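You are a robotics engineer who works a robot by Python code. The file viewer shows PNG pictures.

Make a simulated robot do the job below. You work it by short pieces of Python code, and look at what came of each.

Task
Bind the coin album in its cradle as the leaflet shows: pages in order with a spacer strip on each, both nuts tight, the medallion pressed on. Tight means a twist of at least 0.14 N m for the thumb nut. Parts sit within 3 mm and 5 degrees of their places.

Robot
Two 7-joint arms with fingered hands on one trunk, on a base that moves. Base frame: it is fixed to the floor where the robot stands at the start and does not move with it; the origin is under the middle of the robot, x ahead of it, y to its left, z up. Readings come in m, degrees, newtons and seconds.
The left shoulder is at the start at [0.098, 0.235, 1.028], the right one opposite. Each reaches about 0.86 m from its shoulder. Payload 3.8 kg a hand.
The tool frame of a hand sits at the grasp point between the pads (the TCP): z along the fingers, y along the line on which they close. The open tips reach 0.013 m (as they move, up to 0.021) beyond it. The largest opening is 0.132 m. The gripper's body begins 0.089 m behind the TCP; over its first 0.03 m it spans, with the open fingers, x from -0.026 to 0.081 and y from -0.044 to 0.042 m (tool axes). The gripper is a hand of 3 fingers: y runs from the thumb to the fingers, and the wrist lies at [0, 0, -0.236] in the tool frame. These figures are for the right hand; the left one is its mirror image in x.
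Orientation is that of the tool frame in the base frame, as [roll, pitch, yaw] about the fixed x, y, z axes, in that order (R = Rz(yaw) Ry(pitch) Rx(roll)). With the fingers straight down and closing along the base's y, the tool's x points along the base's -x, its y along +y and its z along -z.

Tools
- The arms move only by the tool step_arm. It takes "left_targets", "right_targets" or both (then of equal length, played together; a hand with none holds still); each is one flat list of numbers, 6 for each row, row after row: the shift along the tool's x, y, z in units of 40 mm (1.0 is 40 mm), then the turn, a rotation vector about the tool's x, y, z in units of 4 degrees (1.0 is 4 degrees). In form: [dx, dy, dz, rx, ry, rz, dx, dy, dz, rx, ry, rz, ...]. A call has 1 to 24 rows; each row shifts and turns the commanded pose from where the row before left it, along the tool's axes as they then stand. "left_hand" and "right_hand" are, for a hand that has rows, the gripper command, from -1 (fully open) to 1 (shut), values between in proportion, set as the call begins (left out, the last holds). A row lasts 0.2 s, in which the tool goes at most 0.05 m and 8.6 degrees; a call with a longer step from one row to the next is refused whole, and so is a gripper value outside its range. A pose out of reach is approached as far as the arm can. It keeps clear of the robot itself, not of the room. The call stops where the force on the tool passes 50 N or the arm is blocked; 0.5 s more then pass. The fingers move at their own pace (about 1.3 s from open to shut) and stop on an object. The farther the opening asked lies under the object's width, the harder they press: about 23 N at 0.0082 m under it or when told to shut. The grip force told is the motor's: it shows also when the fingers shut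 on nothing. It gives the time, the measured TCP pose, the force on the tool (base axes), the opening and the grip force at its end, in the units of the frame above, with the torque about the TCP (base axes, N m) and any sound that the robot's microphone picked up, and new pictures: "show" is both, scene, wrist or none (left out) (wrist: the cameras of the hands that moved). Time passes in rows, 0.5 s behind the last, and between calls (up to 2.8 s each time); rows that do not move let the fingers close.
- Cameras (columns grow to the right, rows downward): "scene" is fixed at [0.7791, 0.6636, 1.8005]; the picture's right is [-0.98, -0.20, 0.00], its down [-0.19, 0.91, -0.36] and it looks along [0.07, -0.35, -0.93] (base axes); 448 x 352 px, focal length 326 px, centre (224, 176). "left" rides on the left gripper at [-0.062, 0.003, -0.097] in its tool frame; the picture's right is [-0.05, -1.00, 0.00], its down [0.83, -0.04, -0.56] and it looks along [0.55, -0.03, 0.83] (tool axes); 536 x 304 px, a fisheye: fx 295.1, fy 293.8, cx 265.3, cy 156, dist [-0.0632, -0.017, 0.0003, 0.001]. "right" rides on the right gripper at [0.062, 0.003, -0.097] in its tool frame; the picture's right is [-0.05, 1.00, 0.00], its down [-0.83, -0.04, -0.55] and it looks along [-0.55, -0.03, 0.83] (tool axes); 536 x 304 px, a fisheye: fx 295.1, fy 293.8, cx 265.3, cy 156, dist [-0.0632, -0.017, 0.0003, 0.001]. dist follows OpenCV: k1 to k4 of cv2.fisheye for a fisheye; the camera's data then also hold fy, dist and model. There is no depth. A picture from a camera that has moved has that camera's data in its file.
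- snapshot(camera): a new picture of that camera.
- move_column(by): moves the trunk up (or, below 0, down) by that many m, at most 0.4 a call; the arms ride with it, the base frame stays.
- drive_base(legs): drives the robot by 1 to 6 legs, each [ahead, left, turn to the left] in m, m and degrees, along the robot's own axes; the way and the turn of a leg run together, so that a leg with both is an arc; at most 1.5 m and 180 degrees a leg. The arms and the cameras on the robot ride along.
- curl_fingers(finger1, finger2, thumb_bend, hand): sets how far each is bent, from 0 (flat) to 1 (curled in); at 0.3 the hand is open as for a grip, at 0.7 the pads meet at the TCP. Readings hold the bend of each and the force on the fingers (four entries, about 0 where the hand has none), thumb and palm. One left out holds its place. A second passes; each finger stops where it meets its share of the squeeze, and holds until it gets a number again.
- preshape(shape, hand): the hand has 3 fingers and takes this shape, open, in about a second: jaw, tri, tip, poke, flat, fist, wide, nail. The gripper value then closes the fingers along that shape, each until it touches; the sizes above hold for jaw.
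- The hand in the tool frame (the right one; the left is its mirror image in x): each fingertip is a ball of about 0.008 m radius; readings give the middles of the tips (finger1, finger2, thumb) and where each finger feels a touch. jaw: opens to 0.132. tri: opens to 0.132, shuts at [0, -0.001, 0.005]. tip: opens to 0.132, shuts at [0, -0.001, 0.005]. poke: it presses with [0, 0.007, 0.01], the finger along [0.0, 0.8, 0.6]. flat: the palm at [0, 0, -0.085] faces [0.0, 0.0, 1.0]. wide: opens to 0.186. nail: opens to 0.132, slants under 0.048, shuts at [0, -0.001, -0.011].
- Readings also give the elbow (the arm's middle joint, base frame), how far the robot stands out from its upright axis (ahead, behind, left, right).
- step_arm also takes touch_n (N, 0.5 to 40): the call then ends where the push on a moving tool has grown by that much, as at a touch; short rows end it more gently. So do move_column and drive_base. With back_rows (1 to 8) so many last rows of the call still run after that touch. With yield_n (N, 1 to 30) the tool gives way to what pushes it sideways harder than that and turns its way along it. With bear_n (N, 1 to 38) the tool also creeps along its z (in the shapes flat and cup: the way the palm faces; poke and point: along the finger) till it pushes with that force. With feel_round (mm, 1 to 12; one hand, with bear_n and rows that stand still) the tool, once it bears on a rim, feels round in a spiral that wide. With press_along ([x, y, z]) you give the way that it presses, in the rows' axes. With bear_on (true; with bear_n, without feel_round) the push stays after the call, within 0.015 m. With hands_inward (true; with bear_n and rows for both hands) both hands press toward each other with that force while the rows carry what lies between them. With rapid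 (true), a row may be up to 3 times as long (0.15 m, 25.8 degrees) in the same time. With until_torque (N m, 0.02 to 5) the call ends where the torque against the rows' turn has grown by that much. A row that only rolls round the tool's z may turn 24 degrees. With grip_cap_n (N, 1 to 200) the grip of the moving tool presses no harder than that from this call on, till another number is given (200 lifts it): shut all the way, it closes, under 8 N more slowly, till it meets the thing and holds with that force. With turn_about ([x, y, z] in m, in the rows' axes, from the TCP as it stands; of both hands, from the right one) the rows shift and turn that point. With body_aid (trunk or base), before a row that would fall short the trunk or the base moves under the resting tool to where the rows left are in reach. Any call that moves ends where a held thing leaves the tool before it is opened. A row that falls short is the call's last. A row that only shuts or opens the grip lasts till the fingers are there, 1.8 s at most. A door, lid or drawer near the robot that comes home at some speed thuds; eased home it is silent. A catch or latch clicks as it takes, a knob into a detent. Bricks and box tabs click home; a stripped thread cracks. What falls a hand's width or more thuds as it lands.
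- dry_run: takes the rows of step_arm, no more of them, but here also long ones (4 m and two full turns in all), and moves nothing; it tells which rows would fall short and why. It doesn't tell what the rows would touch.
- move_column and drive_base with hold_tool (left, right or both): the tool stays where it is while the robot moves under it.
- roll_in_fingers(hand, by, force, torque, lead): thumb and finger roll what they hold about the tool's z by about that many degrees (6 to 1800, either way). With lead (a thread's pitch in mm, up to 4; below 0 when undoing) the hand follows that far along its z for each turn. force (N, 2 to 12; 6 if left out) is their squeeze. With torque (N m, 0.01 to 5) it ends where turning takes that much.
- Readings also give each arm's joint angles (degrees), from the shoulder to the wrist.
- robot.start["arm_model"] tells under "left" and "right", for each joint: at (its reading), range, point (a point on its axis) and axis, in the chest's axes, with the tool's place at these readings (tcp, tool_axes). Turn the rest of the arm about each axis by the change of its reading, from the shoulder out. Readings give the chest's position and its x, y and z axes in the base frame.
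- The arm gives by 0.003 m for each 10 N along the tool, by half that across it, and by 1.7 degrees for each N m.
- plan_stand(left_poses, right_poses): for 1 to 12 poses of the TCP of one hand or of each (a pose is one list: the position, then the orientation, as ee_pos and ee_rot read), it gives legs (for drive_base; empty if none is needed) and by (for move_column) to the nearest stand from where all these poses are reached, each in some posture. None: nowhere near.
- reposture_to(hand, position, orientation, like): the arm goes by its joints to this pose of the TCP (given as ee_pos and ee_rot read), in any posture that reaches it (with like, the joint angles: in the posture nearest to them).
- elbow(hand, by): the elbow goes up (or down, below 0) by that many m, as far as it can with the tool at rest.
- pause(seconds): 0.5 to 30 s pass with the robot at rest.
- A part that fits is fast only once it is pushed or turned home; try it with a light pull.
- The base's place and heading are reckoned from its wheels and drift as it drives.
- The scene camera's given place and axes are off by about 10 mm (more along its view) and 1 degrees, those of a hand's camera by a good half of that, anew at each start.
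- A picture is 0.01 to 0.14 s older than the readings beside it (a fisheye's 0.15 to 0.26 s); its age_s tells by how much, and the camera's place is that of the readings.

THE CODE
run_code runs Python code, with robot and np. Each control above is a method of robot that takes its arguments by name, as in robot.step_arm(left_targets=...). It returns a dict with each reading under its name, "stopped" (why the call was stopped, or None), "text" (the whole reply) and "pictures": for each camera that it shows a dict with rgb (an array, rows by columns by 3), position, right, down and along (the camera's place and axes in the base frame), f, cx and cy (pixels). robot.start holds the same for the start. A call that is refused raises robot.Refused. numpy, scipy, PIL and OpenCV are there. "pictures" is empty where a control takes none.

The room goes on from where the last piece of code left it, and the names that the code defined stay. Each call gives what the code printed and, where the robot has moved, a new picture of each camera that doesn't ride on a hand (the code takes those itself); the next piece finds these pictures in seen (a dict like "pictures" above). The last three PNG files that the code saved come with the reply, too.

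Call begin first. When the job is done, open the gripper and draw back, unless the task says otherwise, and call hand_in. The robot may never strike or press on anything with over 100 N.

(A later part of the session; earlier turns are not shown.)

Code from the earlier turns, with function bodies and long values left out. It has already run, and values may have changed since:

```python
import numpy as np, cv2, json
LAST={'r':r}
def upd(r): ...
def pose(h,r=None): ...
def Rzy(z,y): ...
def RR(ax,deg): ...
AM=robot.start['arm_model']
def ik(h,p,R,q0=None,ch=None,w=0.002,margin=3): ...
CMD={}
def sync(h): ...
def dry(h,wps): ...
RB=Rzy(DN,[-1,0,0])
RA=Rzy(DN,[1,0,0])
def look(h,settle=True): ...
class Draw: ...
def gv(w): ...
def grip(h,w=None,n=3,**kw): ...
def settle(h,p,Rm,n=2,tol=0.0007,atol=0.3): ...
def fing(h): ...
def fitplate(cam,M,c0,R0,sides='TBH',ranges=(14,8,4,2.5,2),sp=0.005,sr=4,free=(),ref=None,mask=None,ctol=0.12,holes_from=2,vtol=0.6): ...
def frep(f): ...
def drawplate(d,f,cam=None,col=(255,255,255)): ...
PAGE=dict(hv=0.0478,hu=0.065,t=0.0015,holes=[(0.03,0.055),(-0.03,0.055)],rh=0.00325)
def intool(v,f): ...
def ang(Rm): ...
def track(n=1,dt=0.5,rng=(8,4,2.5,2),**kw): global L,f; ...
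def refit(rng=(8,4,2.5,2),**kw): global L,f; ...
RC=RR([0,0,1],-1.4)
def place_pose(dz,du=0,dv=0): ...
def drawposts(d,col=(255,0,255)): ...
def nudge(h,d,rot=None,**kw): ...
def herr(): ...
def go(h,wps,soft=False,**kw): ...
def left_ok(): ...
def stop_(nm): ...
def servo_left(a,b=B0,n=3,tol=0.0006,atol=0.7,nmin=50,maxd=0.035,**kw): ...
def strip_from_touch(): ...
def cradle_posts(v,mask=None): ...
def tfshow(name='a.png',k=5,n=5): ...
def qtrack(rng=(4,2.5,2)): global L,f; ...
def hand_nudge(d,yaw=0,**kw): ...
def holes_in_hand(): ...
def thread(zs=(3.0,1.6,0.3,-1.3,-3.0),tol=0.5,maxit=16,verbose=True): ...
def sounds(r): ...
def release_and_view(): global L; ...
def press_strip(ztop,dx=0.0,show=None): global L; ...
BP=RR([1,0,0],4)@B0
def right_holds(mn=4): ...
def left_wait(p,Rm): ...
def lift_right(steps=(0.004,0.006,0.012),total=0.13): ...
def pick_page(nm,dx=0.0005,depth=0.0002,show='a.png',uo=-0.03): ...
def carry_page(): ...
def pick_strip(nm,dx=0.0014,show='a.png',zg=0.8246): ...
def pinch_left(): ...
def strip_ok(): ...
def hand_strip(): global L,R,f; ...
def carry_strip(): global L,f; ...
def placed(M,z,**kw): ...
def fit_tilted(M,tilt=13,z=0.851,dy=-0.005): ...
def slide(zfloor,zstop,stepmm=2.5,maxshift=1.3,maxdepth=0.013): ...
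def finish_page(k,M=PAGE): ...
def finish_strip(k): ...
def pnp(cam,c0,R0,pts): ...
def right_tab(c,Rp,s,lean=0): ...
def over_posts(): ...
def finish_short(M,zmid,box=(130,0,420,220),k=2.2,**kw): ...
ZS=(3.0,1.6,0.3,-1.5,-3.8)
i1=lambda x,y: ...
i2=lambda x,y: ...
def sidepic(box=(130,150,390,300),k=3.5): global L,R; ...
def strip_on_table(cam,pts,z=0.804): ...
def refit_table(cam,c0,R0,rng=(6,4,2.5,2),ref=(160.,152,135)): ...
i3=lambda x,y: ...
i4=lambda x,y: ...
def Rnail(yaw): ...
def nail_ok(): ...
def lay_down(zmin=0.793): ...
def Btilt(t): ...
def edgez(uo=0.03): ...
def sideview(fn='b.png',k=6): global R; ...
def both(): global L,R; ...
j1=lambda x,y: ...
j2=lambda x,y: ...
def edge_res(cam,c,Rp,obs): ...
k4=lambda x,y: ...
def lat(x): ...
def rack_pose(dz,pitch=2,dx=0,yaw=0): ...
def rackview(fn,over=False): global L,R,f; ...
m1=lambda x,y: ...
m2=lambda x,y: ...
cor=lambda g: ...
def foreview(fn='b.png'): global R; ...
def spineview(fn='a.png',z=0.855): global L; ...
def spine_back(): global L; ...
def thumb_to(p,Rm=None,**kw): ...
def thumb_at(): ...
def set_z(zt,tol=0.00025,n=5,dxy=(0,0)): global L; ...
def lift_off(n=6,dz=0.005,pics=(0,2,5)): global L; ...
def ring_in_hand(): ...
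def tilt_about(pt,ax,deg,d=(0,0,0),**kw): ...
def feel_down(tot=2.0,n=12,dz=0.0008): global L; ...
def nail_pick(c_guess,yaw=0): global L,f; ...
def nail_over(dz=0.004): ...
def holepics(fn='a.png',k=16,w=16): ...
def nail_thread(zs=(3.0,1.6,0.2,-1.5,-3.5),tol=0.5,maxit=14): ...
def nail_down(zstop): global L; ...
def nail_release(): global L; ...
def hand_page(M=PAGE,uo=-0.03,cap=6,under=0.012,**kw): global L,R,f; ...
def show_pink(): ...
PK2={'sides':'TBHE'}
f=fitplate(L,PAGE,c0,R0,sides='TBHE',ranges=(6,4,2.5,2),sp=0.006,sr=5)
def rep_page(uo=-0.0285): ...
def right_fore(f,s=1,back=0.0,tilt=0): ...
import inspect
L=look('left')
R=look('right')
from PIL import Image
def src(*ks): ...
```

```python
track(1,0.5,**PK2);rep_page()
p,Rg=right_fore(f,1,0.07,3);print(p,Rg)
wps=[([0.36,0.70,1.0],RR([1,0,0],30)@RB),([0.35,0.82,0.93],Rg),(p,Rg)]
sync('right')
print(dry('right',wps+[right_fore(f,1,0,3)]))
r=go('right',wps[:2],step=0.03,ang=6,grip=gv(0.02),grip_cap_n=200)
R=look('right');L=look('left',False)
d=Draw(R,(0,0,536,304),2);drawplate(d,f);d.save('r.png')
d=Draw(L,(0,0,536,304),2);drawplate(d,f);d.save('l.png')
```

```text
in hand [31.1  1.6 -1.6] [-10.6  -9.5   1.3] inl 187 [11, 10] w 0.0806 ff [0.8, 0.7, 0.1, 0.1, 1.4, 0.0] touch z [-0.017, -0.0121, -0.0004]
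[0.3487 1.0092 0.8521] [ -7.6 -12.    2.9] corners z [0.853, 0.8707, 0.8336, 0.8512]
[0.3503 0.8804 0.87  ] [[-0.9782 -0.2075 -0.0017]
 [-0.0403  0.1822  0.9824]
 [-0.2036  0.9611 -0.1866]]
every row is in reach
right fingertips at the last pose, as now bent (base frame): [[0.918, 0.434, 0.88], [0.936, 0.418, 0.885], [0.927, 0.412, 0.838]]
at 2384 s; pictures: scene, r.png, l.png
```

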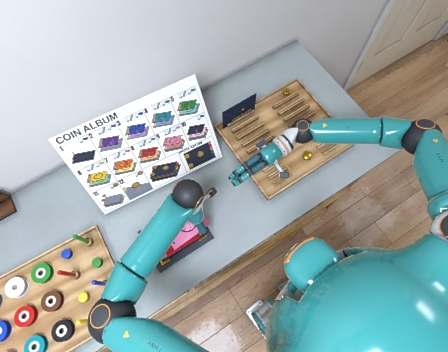

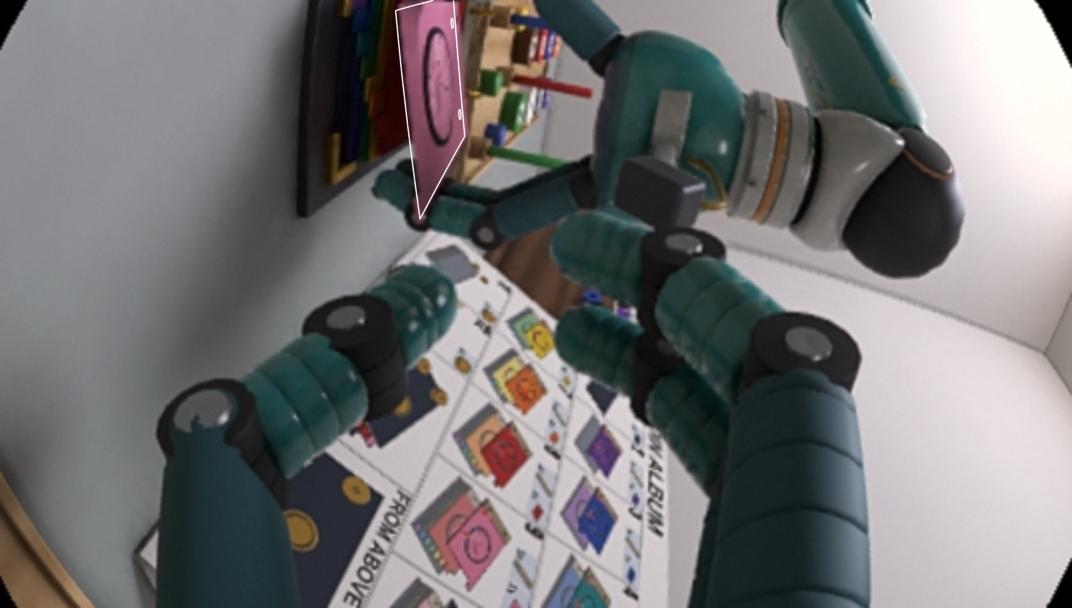

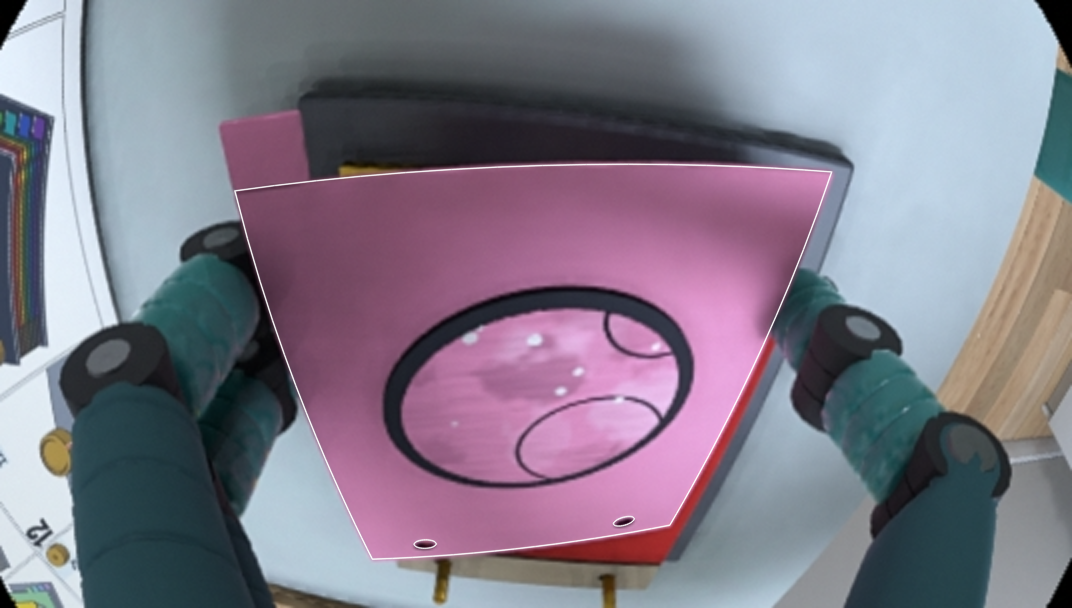

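```python
r=go('right',[right_fore(f,1,0.07,3)],step=0.015,touch_n=3,grip=gv(0.016))
r=go('right',[right_fore(f,1,0.024,3)],step=0.008,touch_n=2.5,check=False)
R=settle('right',*right_fore(f,1,0.024,3),n=1);print(R['err']);fing('right')
track(1,0.5,**PK2)
d=Draw(R,(0,0,536,304),2);drawplate(d,f);d.save('r.png')
d=Draw(L,(0,0,536,304),2);drawplate(d,f);d.save('l.png')
print(intool(R,f))
```

```text
(array([-0.1, -0.8, -0.1]), array([-0.  , -0.22,  0.12]))
right w 0.0152 gf 0.1 ff [0.0, 0.0, 0.1, 0.0, 0.0, 0.1] tips [[0.012, 0.0163, 0.0046], [-0.0118, 0.0156, 0.0054], [0.0003, -0.0169, 0.0041]] F [-0.6 -0.9  0.6]
in hand [31.9  1.8 -1.4] [-10.7  -9.5   1.3] inl 173 [12, 10] w 0.0806 ff [0.8, 0.5, 0.0, 0.1, 1.4, 0.0] touch z [-0.0168, -0.0131, 0.0012]
(array([0.0001, 0.004 , 0.0839]), array([[-1.    ,  0.0011,  0.0047],
       [ 0.0047,  0.0501,  0.9987],
       [ 0.0009,  0.9987, -0.0501]]))
at 2392 s; pictures: scene, r.png, l.png
```

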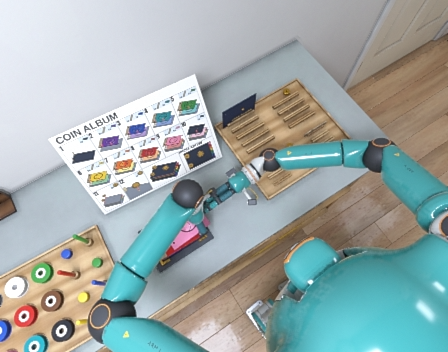

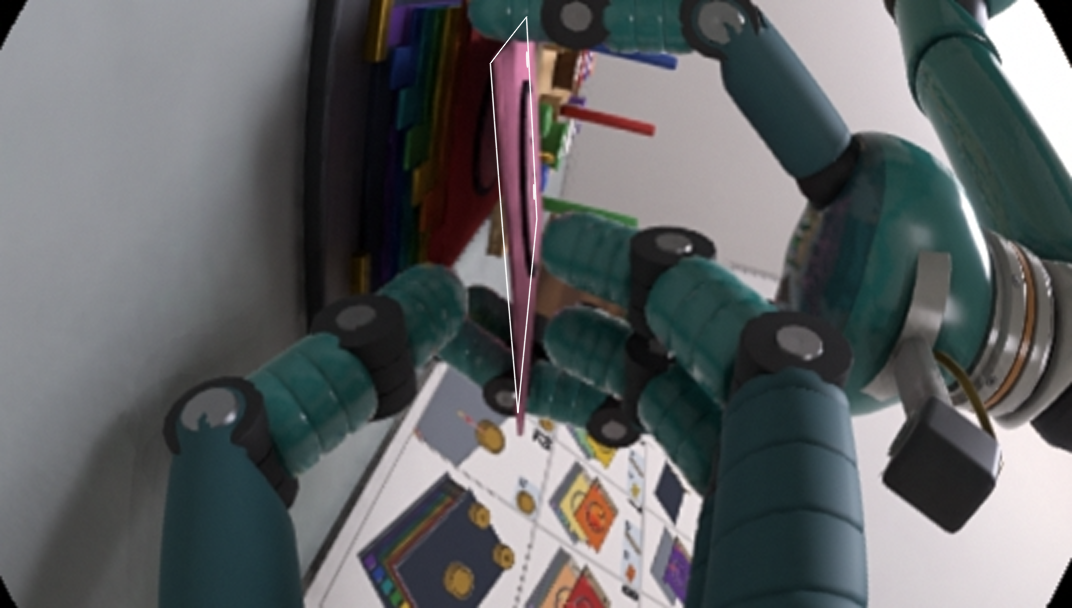

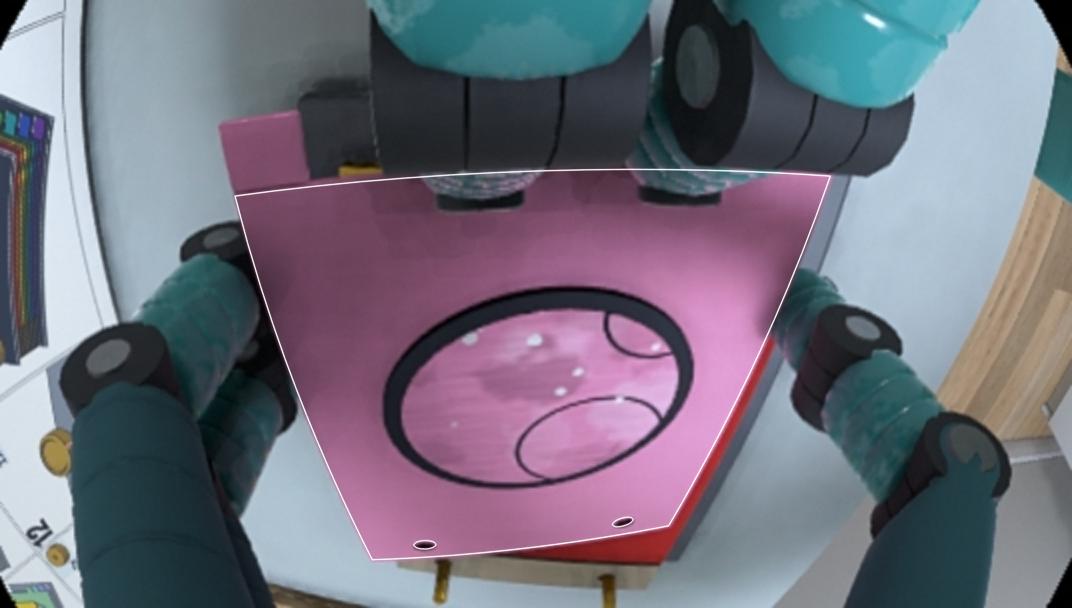

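```python
pt,Rt=right_fore(f,1,0.001,3)
r=go('right',[(pt,Rt)],step=0.004,touch_n=2,check=False,soft=True)
R=look('right');print(R['tool'][0]-pt);fing('right');fing('left')
a,b=intool(R,f);print('edge in right',((a-0.065*b[:,1])*1000).round(1))
L2=look('left',False)
d=Draw(R,(100,0,436,304),3);drawplate(d,f);d.save('r.png')
d=Draw(L2,(0,0,536,304),2);drawplate(d,f);d.save('l.png')
```

```text
[-0.0001 -0.0012  0.0006]
right w 0.0152 gf 0.1 ff [0.0, 0.0, 0.0, 0.0, 0.0, 0.0] tips [[0.012, 0.0163, 0.0046], [-0.0118, 0.0156, 0.0054], [0.0003, -0.0169, 0.0041]] F [ 0.2 -0.4 -0.8]
left w 0.0806 gf 0.4 ff [0.9, 0.5, 0.1, 0.1, 1.4, 0.0] tips [[-0.0118, 0.0461, 0.005], [0.012, 0.0477, 0.0054], [0.0001, -0.0541, 0.0039]] F [-0.5  0.8  0.2]
edge in right [-0.  -0.8 -2.7]
at 2394 s; pictures: scene, r.png, l.png
```

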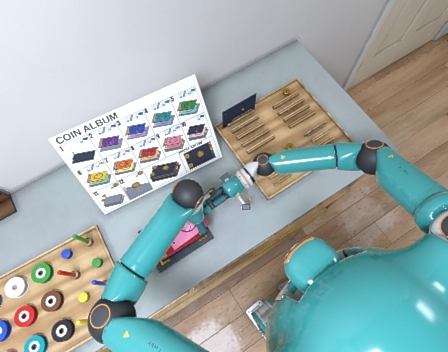

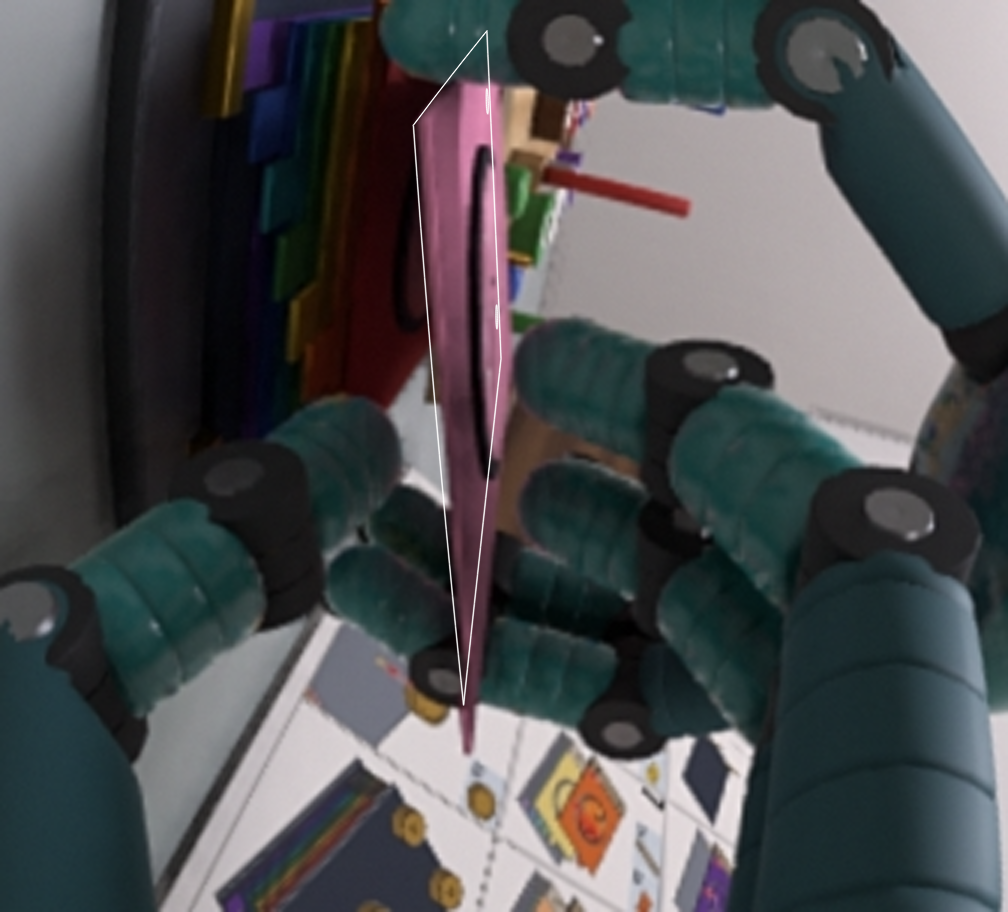

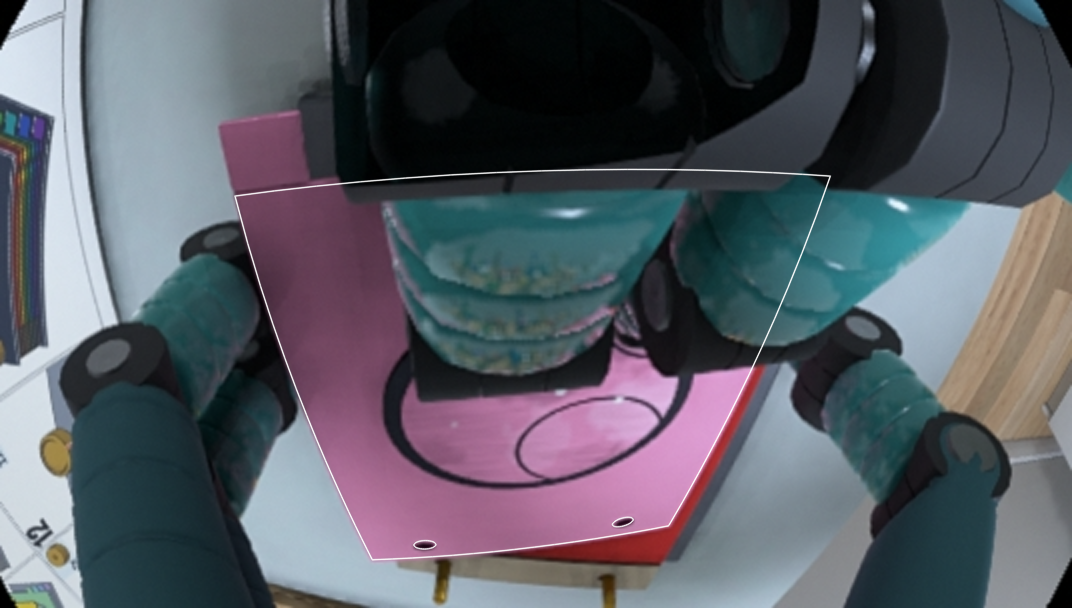

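```python
r=grip('right',None,n=4,grip_cap_n=200);upd(robot.pause(seconds=0.5));fing('right');fing('left');print(LAST['r'].get('right_touch'),sounds(r))
R=look('right')
d=Draw(R,(100,0,436,304),3);drawplate(d,f);d.save('r.png')
L2=look('left',False)
d=Draw(L2,(0,0,536,304),2);drawplate(d,f);d.save('l.png')
```

```text
right w 0.0 gf 23.0 ff [11.9, 10.4, 0.0, 0.0, 21.7, 0.1] tips [[0.0123, 0.0066, 0.0048], [-0.0122, 0.0059, 0.0038], [0.0001, -0.0067, 0.0028]] F [-0.5  0.8  0.3]
left w 0.0806 gf 0.6 ff [0.7, 0.6, 0.0, 0.0, 1.4, 0.1] tips [[-0.0118, 0.0461, 0.005], [0.012, 0.0477, 0.0054], [0.0001, -0.0541, 0.0039]] F [-0.9 -1.4 -0.4]
[[0.0108, 0.001, 0.0055], [-0.0121, 0.001, 0.005], [-0.0001, -0.0017, 0.0031]] []
at 2397 s; pictures: scene, r.png, l.png
```

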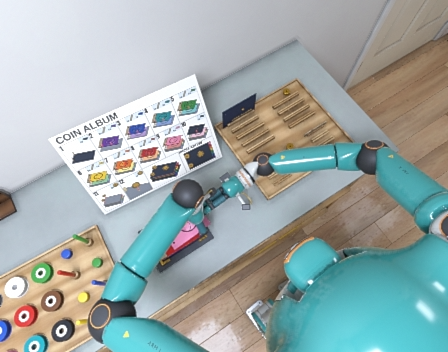

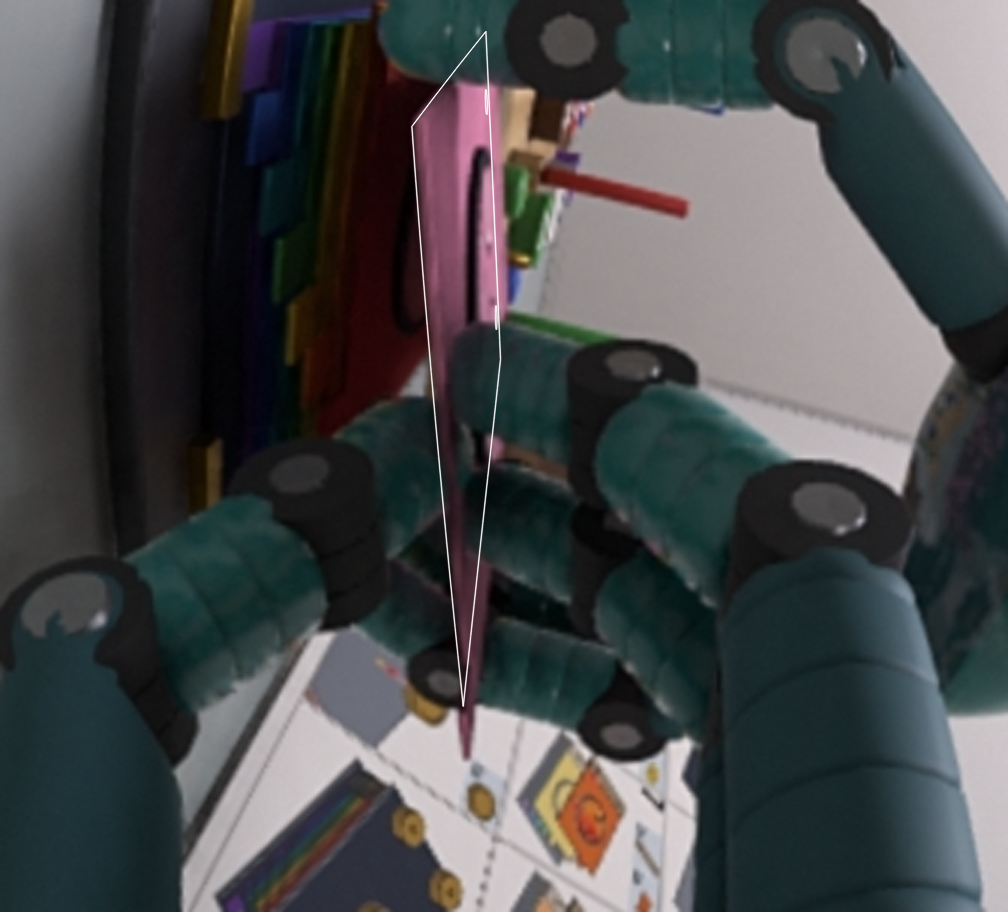

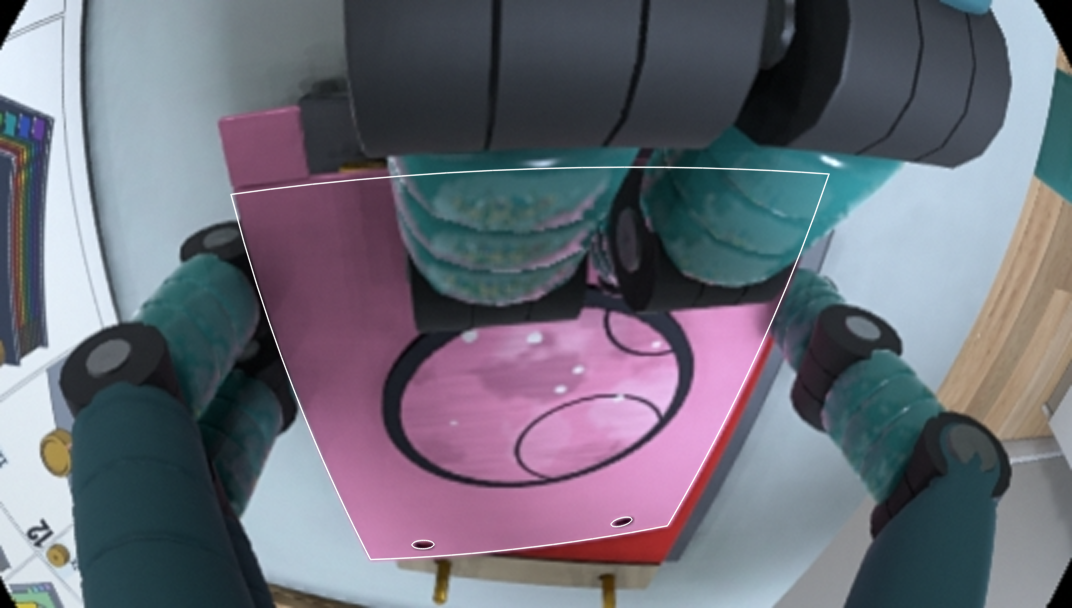

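```python
r=grip('left',0.125,n=5,grip_cap_n=10);print(sounds(r));fing('left');fing('right')
CMD['left']=pose('left')
r=nudge('left',[0,0.004,0.03],step=0.008,touch_n=3);r=go('left',[([0.345,1.025,0.92],None),([0.345,1.03,0.97],RA)],step=0.02);fing('right')
L=look('left');R=look('right',False)
f=fitplate(L,PAGE,f['c'],f['R'],ranges=(12,8,4,2.5,2));frep(f);rep_page()
d=Draw(R,(100,0,436,304),3);drawplate(d,f);d.save('r.png')
d=Draw(L,(0,0,536,304),2);drawplate(d,f);d.save('l.png')
```

```text
[]
left w 0.1247 gf 0.0 ff [0.0, 0.1, 0.1, 0.0, 0.0, 0.0] tips [[-0.0119, 0.0708, 0.0048], [0.0118, 0.0692, 0.0056], [-0.0007, -0.0709, 0.0043]] F [-0.1 -0.7  0.1]
right w 0.0 gf 23.1 ff [11.8, 10.3, 0.1, 0.0, 22.0, 0.1] tips [[0.0123, 0.0066, 0.0048], [-0.0122, 0.0059, 0.0038], [0.0001, -0.0067, 0.0028]] F [-0.4 -0.4 -0.3]
right w 0.0 gf 23.2 ff [12.0, 10.2, 0.0, 0.1, 21.9, 0.0] tips [[0.0123, 0.0066, 0.0048], [-0.0122, 0.0059, 0.0038], [0.0001, -0.0067, 0.0028]] F [0.1 0.1 1. ]
fit d(mm) [-0.1 -2.2  1.8] deg [-0.3 -0.2 -0.4] extra [] inl 153 / 153 [20, 20] rms 0.22 sd [0.  0.2 0.2] [0.2 0.2 0.1]
[0.3484 1.008  0.8541] [ -8.  -12.2   2.5] corners z [0.8548, 0.8733, 0.8349, 0.8534]
at 2403 s; pictures: scene, r.png, l.png
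```

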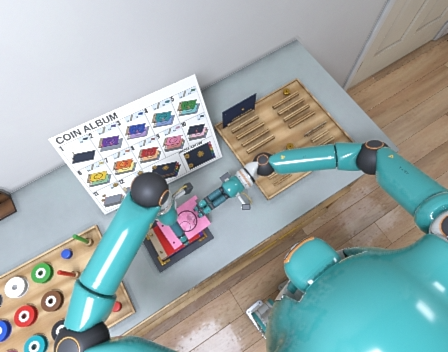

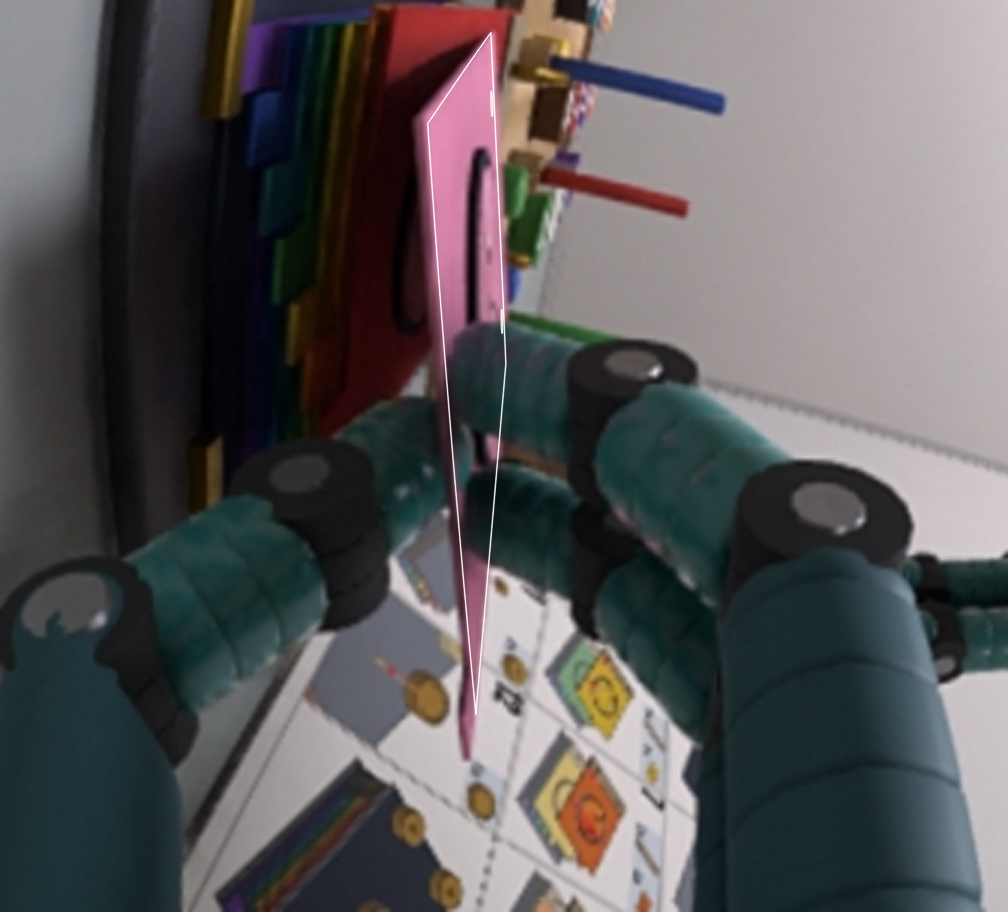

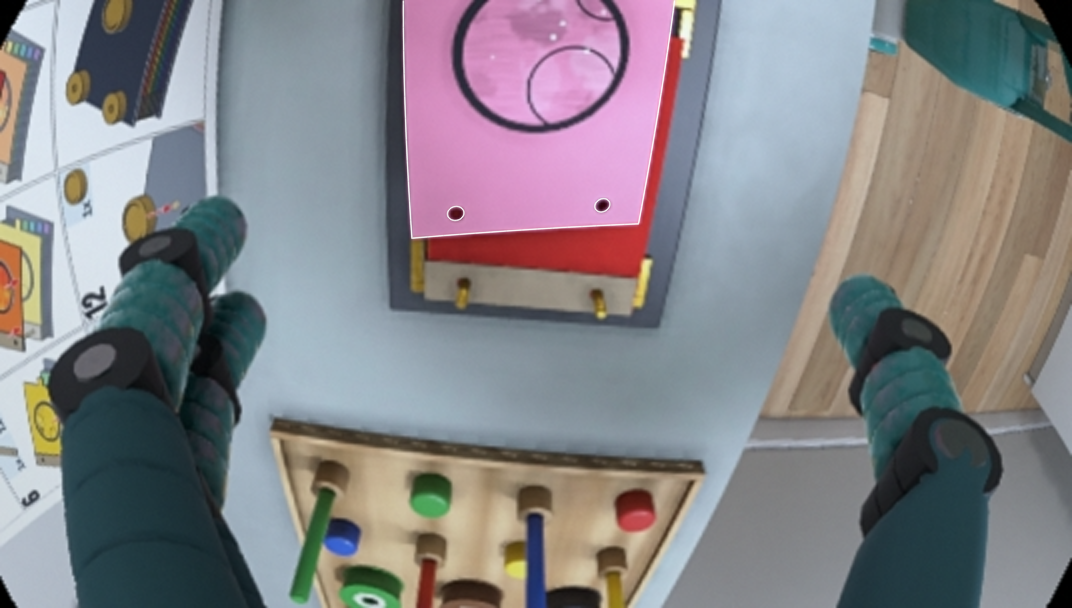

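```python
aR,bR=intool(R,f);print((aR*1000).round(1))
def right_page_to(c,Rp):
    Rh=Rp@bR.T;return np.array(c)-Rh@aR,Rh
CMD['right']=R['tool']
nudge('right',[0,0,0.012],step=0.004)
go('right',[right_page_to([0.346,1.0,0.888],RC)],step=0.008,ang=3);fing('right')
go('left',[([0.345,1.02,0.95],RA)],step=0.015)
R=look('right');L=look('left',False);P,Rm=R['tool']
f=fitplate(L,PAGE,P+Rm@aR,Rm@bR,ranges=(12,8,4,2.5,2));frep(f);rep_page()
d=Draw(L,(0,0,536,304),2);drawplate(d,f);d.save('l.png')
```

```text
[ 0.2  4.3 60. ]
right w 0.0 gf 22.7 ff [11.2, 10.3, 0.0, 0.0, 21.7, 0.0] tips [[0.0123, 0.0066, 0.0048], [-0.0119, 0.0063, 0.0048], [-0.0005, -0.0061, 0.0026]] F [0.5 1.2 0. ]
fit d(mm) [-0.4 -0.6 -8. ] deg [-7.7 -1.1  0.4] extra [] inl 157 / 157 [20, 20] rms 0.27 sd [0.  0.1 0.1] [0.2 0.1 0. ]
[0.3456 0.9992 0.8788] [-7.3 -1.6  0.6] corners z [0.8718, 0.8883, 0.8692, 0.8858]
at 2407 s; pictures: scene, l.png
```

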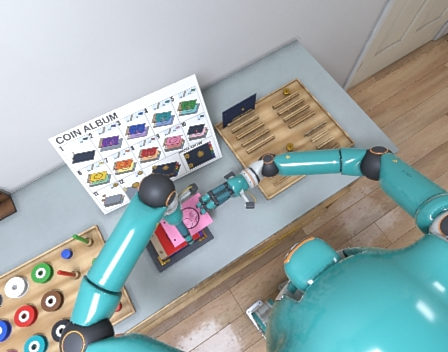

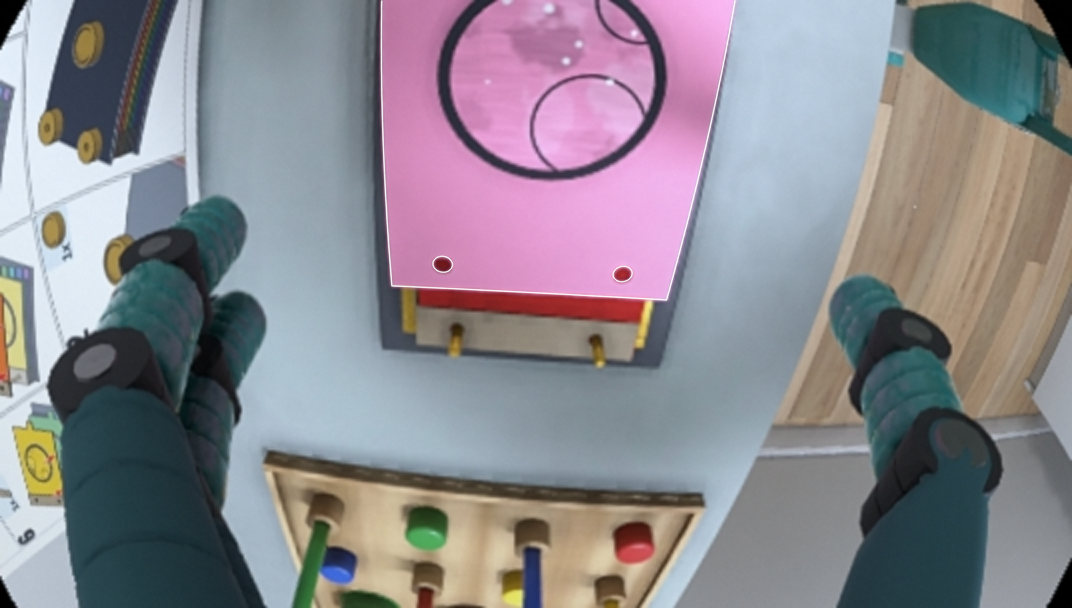

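```python
R=look('right');refit();rep_page();print(LAST['r'].get('right_touch'))
aR,bR=intool(R,f)
go('right',[right_page_to([0.346,1.0,0.885],RC@RR([1,0,0],-2))],step=0.006,ang=2);fing('right')
R=look('right');L=look('left',False);P,Rm=R['tool']
f=fitplate(L,PAGE,P+Rm@aR,Rm@bR,ranges=(12,8,4,2.5,2));frep(f);rep_page()
AP2=np.array([-0.025,0.002,0.0018])
servo_left(AP2+[0,0,0.02],BP,n=1,maxd=0.07,nmin=80);grip('left',2*PAGE['hv']+0.015,n=2);rep_page()
servo_left(AP2,BP,n=4,nmin=80);edgez(0.025);rep_page()
R=look('right',False)
d=Draw(L,(0,0,536,304),2);drawplate(d,f);d.save('l.png')
d=Draw(R,(100,0,436,304),3);drawplate(d,f);d.save('r.png')
```

```text
[0.3457 0.999  0.8786] [-7.3 -1.6  0.6] corners z [0.8716, 0.8882, 0.8691, 0.8856]
[[0.0115, 0.0015, 0.0046], [-0.0124, 0.0011, 0.0035], [0.0, -0.0009, 0.0044]]
right w 0.0 gf 22.8 ff [11.3, 10.3, 0.1, 0.1, 21.7, 0.0] tips [[0.0123, 0.0066, 0.0048], [-0.0119, 0.0063, 0.0048], [-0.0005, -0.0061, 0.0026]] F [ 0.3  0.6 -1. ]
fit d(mm) [ 0.4  0.3 -0.8] deg [-0.1 -0.  -0.1] extra [] inl 143 / 158 [17, 17] rms 0.26 sd [0.  0.1 0.1] [0.1 0.1 0. ]
[0.3467 1.0004 0.8824] [-2.2 -0.2  0.2] corners z [0.8801, 0.885, 0.8797, 0.8846]
servo: in hand [-26.5   1.8  21.7] [-0.2 -0.2  0.2] inl 144 [14, 15] rms 0.21
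[0.3475 0.9996 0.8831] [-2.1 -0.3  0.2] corners z [0.8809, 0.8857, 0.8805, 0.8853]
servo: in hand [-25.5   1.9   1.7] [ 0.1  0.3 -0.2] inl 141 [12, 13] rms 0.17
edges in tool: finger [-0.7 49.6  5.3] thumb [ -0.3 -45.7  -1.9] tips [[-13.0, 63.3, 4.7], [11.7, 62.4, 5.3], [0.5, -64.0, 4.4]]
[0.3464 0.9994 0.8836] [-2.2 -0.1  0.2] corners z [0.8812, 0.8863, 0.881, 0.8861]
at 2416 s; pictures: scene, l.png, r.png
```

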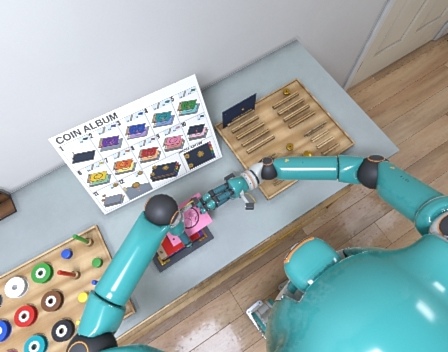

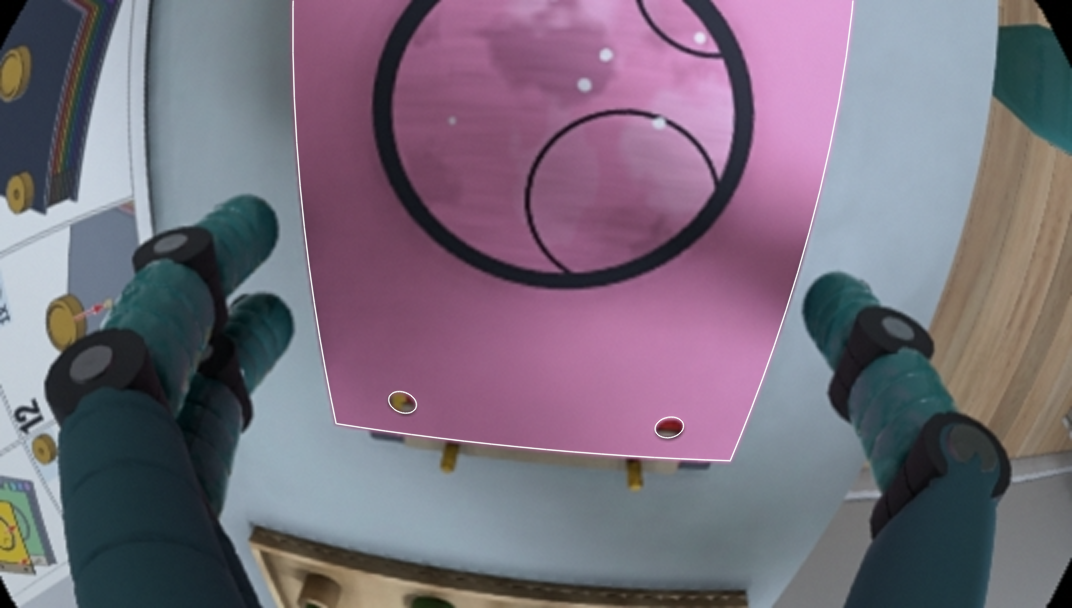

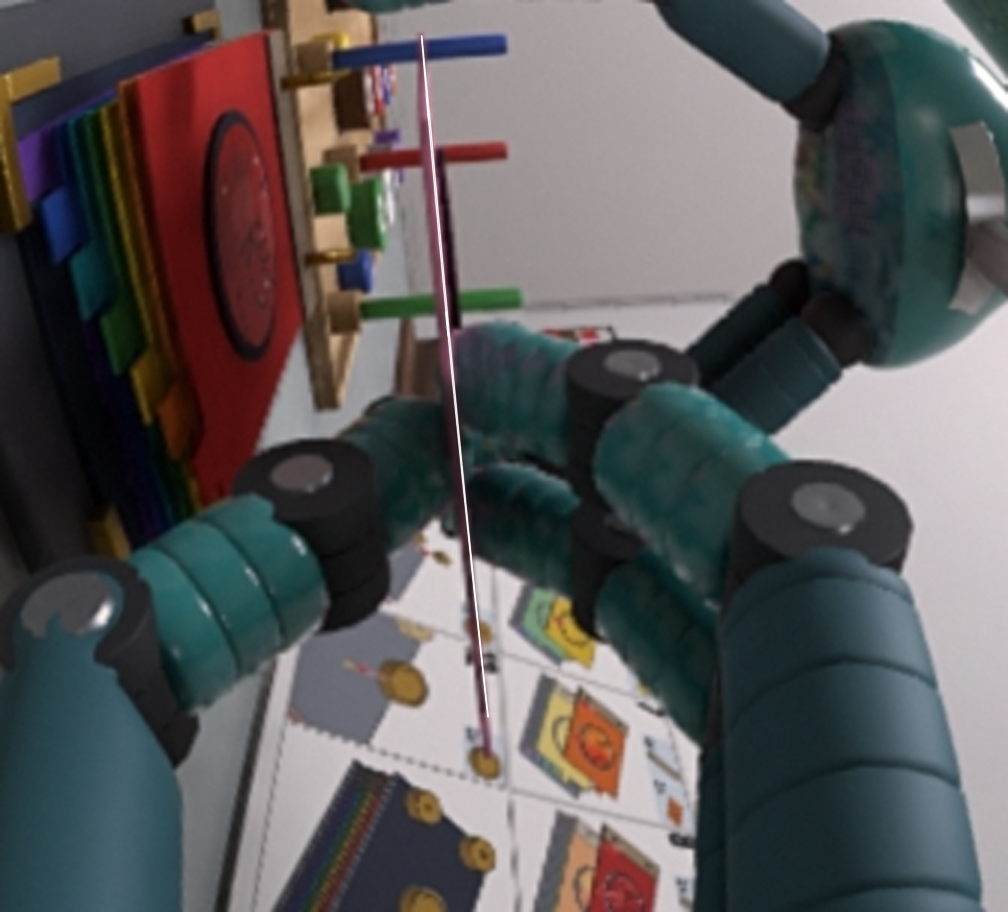

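```python
r=grip('left',2*PAGE['hv']-0.012,n=6,grip_cap_n=6);track(2,1.0);print('left ok',left_ok());edgez(0.025);print(LAST['r'].get('left_touch'));fing('right')
```

```text
in hand [-25.6  -0.9   1.3] [0.4 3.9 2. ] inl 133 [12, 16] w 0.0888 ff [2.8, 3.8, 0.0, 0.0, 5.3, 0.0] touch z [0.0046, 0.0037, -0.001]
in hand [-25.6  -0.9   1.3] [0.4 3.9 2. ] inl 134 [12, 17] w 0.0888 ff [2.8, 3.7, 0.1, 0.0, 5.3, 0.0] touch z [0.0052, 0.0042, -0.0011]
left ok True
edges in tool: finger [ 1.1 45.9  4.3] thumb [ -2.3 -49.5  -2.2] tips [[-12.4, 52.6, 4.5], [11.5, 51.1, 5.6], [0.9, -56.8, 4.0]]
[[-0.0116, 0.0459, 0.0052], [0.0107, 0.0449, 0.0042], [0.0, -0.0499, -0.0011]]
right w 0.0 gf 23.3 ff [12.0, 9.7, 0.0, 0.0, 21.8, 0.0] tips [[0.0123, 0.0066, 0.0048], [-0.0119, 0.0063, 0.0048], [-0.0005, -0.0061, 0.0026]] F [-0.8  0.1  0.8]
at 2420 s; pictures: scene
```

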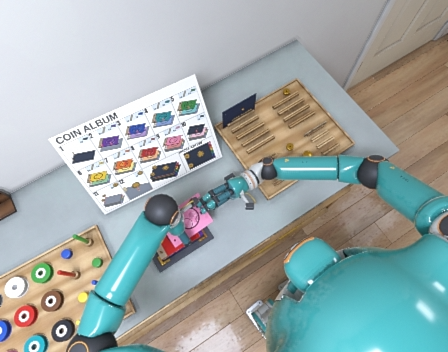

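```python
grip('right',0.012,n=3);track(1,1.0,rng=(14,8,4,2.5,2));edgez(0.025);fing('right');track(2,2.0);edgez(0.025);print(left_ok())
```

```text
in hand [-25.7  -1.4   1.7] [1.6 4.1 1.7] inl 133 [14, 15] w 0.0888 ff [2.4, 3.3, 0.1, 0.1, 5.8, 0.1] touch z [0.0052, 0.0036, -0.0016]
edges in tool: finger [ 0.8 45.6  4.4] thumb [ -2.1 -49.7  -2.4] tips [[-12.4, 52.6, 4.5], [11.5, 51.1, 5.6], [0.9, -56.8, 4.0]]
right w 0.0126 gf 0.0 ff [0.0, 0.0, 0.0, 0.0, 0.0, 0.0] tips [[0.0119, 0.0143, 0.0049], [-0.0117, 0.0138, 0.0044], [-0.0002, -0.0147, 0.0037]] F [-0.5 -0.2  0.3]
in hand [-25.7  -1.4   1.7] [1.5 4.1 1.7] inl 134 [13, 17] w 0.0888 ff [2.4, 3.3, 0.0, 0.0, 5.8, 0.1] touch z [0.0046, 0.0042, -0.0015]
in hand [-25.7  -1.4   1.7] [1.5 4.1 1.7] inl 134 [13, 16] w 0.0888 ff [2.4, 3.4, 0.0, 0.0, 5.8, 0.0] touch z [0.0051, 0.0045, -0.0007]
edges in tool: finger [ 0.8 45.6  4.4] thumb [ -2.1 -49.7  -2.4] tips [[-12.4, 52.6, 4.5], [11.5, 51.1, 5.6], [0.9, -56.8, 4.0]]
True
at 2426 s; pictures: scene
```

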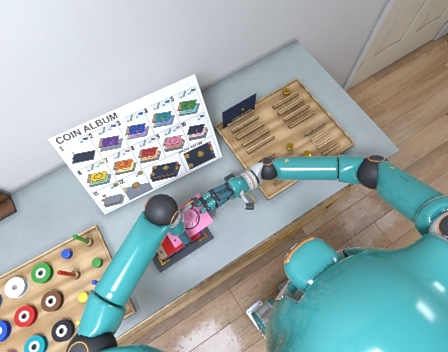

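```python
grip('right',0.022,n=2);CMD['right']=pose('right');p,Rm=CMD['right']
go('right',[(p+[0,-0.03,0.0],None),(p+[0,-0.09,0.02],None)],step=0.015);qtrack((8,4,2));edgez(0.025)
CMD['left']=L['tool'];p2,R1=place_pose(0.025,-0.02)
go('left',[(p2,R1)],step=0.010,ang=3);qtrack((12,8,4,2))
CMD['left']=L['tool'];pt,Rt=place_pose(0.006,-0.005);go('left',[(pt+[-0.0005,0,0],Rt)],step=0.006);a,b=qtrack((6,4,2));print('over posts',(a*1000).round(1),ang(b),f['n'],(herr()*1000).round(1));edgez(0.025)
d=Draw(L,(100,100,436,304),3);drawplate(d,f);drawposts(d);d.save('l.png');foreview()
```

```text
edges in tool: finger [ 0.8 45.6  4.4] thumb [ -2.1 -49.7  -2.4] tips [[-12.4, 52.6, 4.5], [11.5, 51.1, 5.6], [0.9, -56.8, 4.0]]
over posts [-25.7  -1.4   1.7] [1.6 4.1 1.6] 141 [[-0.6 -5.4  6.1]
 [-0.6 -5.5  6.1]]
edges in tool: finger [ 0.7 45.6  4.4] thumb [ -2.2 -49.7  -2.5] tips [[-12.4, 52.6, 4.5], [11.5, 51.1, 5.6], [0.9, -56.8, 4.0]]
at 2433 s; pictures: scene, l.png, b.png
```

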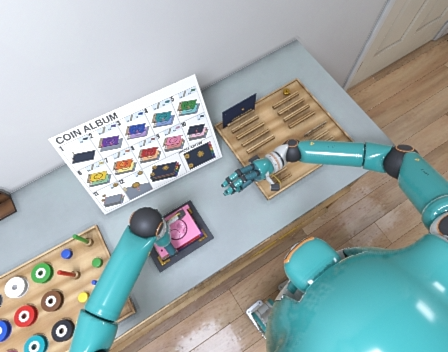

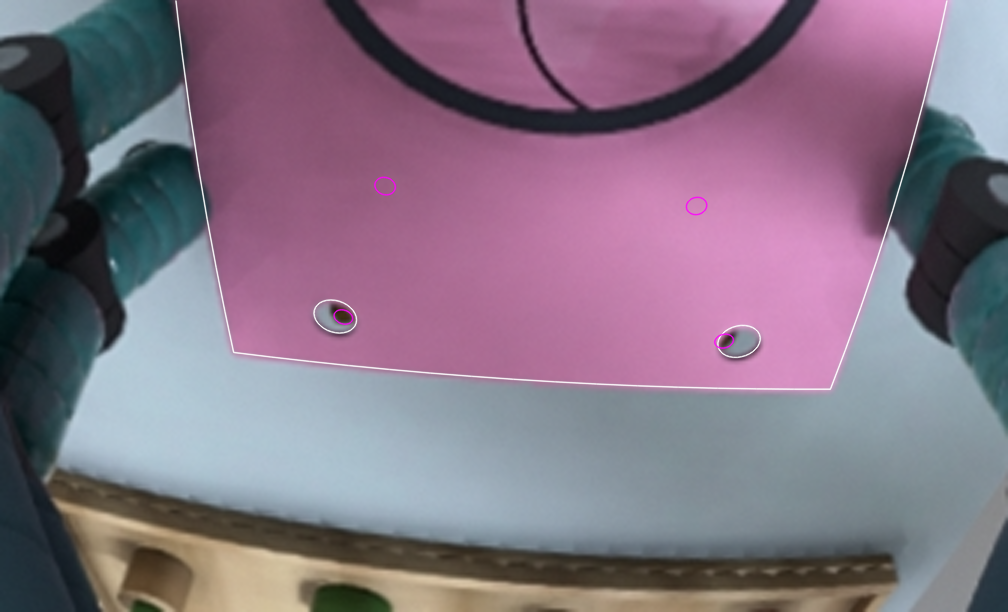

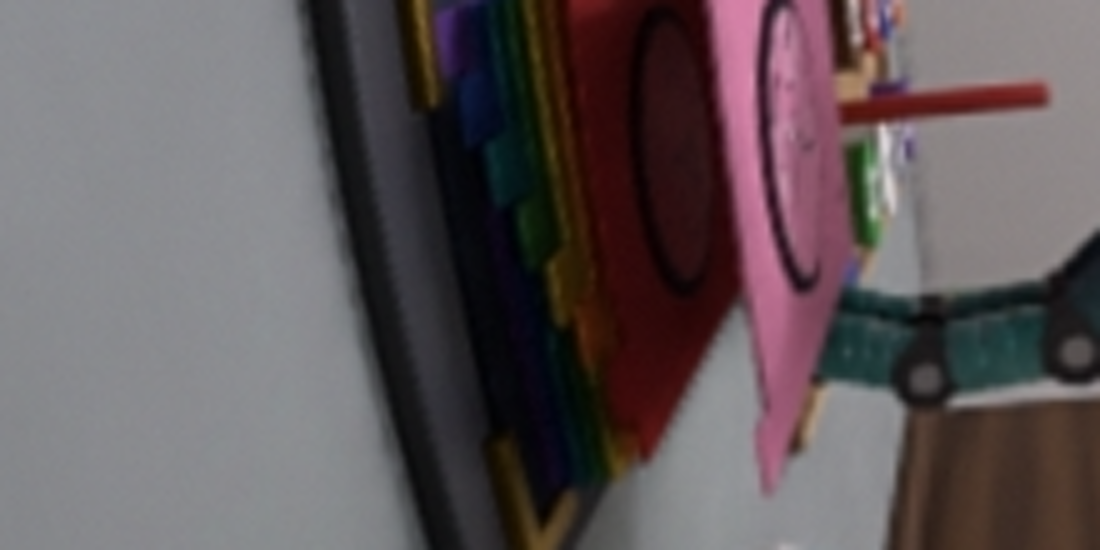

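```python
ok=thread(ZS);print(ok);edgez(0.025);fing('left');holepics();foreview()
```

```text
0 e [ 0.5 -2.3  3.4] dy -0.2 shift [-0.1  0. ] c84
0 e [ 0.5 -2.2  3.4] dy -0.1 shift [-0.1  0. ] c78
0 e [-0.9 -2.5  2.4] dy 0.0 shift [ 0. -0.] c81
0 e [-0.9 -2.4  2.3] dy -0.0 shift [ 0. -0.] c68
0 e [ 0.5 -2.1  3.3] dy -0.2 shift [-0.1  0. ] c73
0 e [ 0.5 -2.2  3.3] dy -0.2 shift [-0.1  0. ] c81
0 e [ 0.5 -2.2  3.3] dy -0.2 shift [-0.1  0. ] c83
0 e [-0.2 -2.6  2.7] dy 0.2 shift [ 0. -0.] c79
0 e [-0.2 -2.7  2.8] dy 0.0 shift [0. 0.] c105
0 e [-0.2 -2.7  2.8] dy 0.0 shift [0. 0.] c102
0 e [-0.5 -1.   3.4] dy 0.1 shift [-0.  0.] c81
0 e [-0.4 -2.5  3.5] dy -0.0 shift [-0.  0.] c79
1 e [ 0.1 -1.7  2.9] dy -0.0 shift [-1.8 -2.3] c76
part shifted
False
edges in tool: finger [ 0.8 45.3  4.6] thumb [ -2.2 -49.9  -3.1] tips [[-12.0, 49.6, 4.9], [12.1, 49.0, 5.3], [0.0, -54.9, 4.3]]
left w 0.0859 gf 5.8 ff [3.0, 3.6, 0.0, 0.0, 6.5, 0.1] tips [[-0.012, 0.0496, 0.0049], [0.0121, 0.049, 0.0053], [0.0, -0.0549, 0.0043]] F [-0.6  0.8 -0.1]
at 2445 s; pictures: scene, a.png, b.png
```

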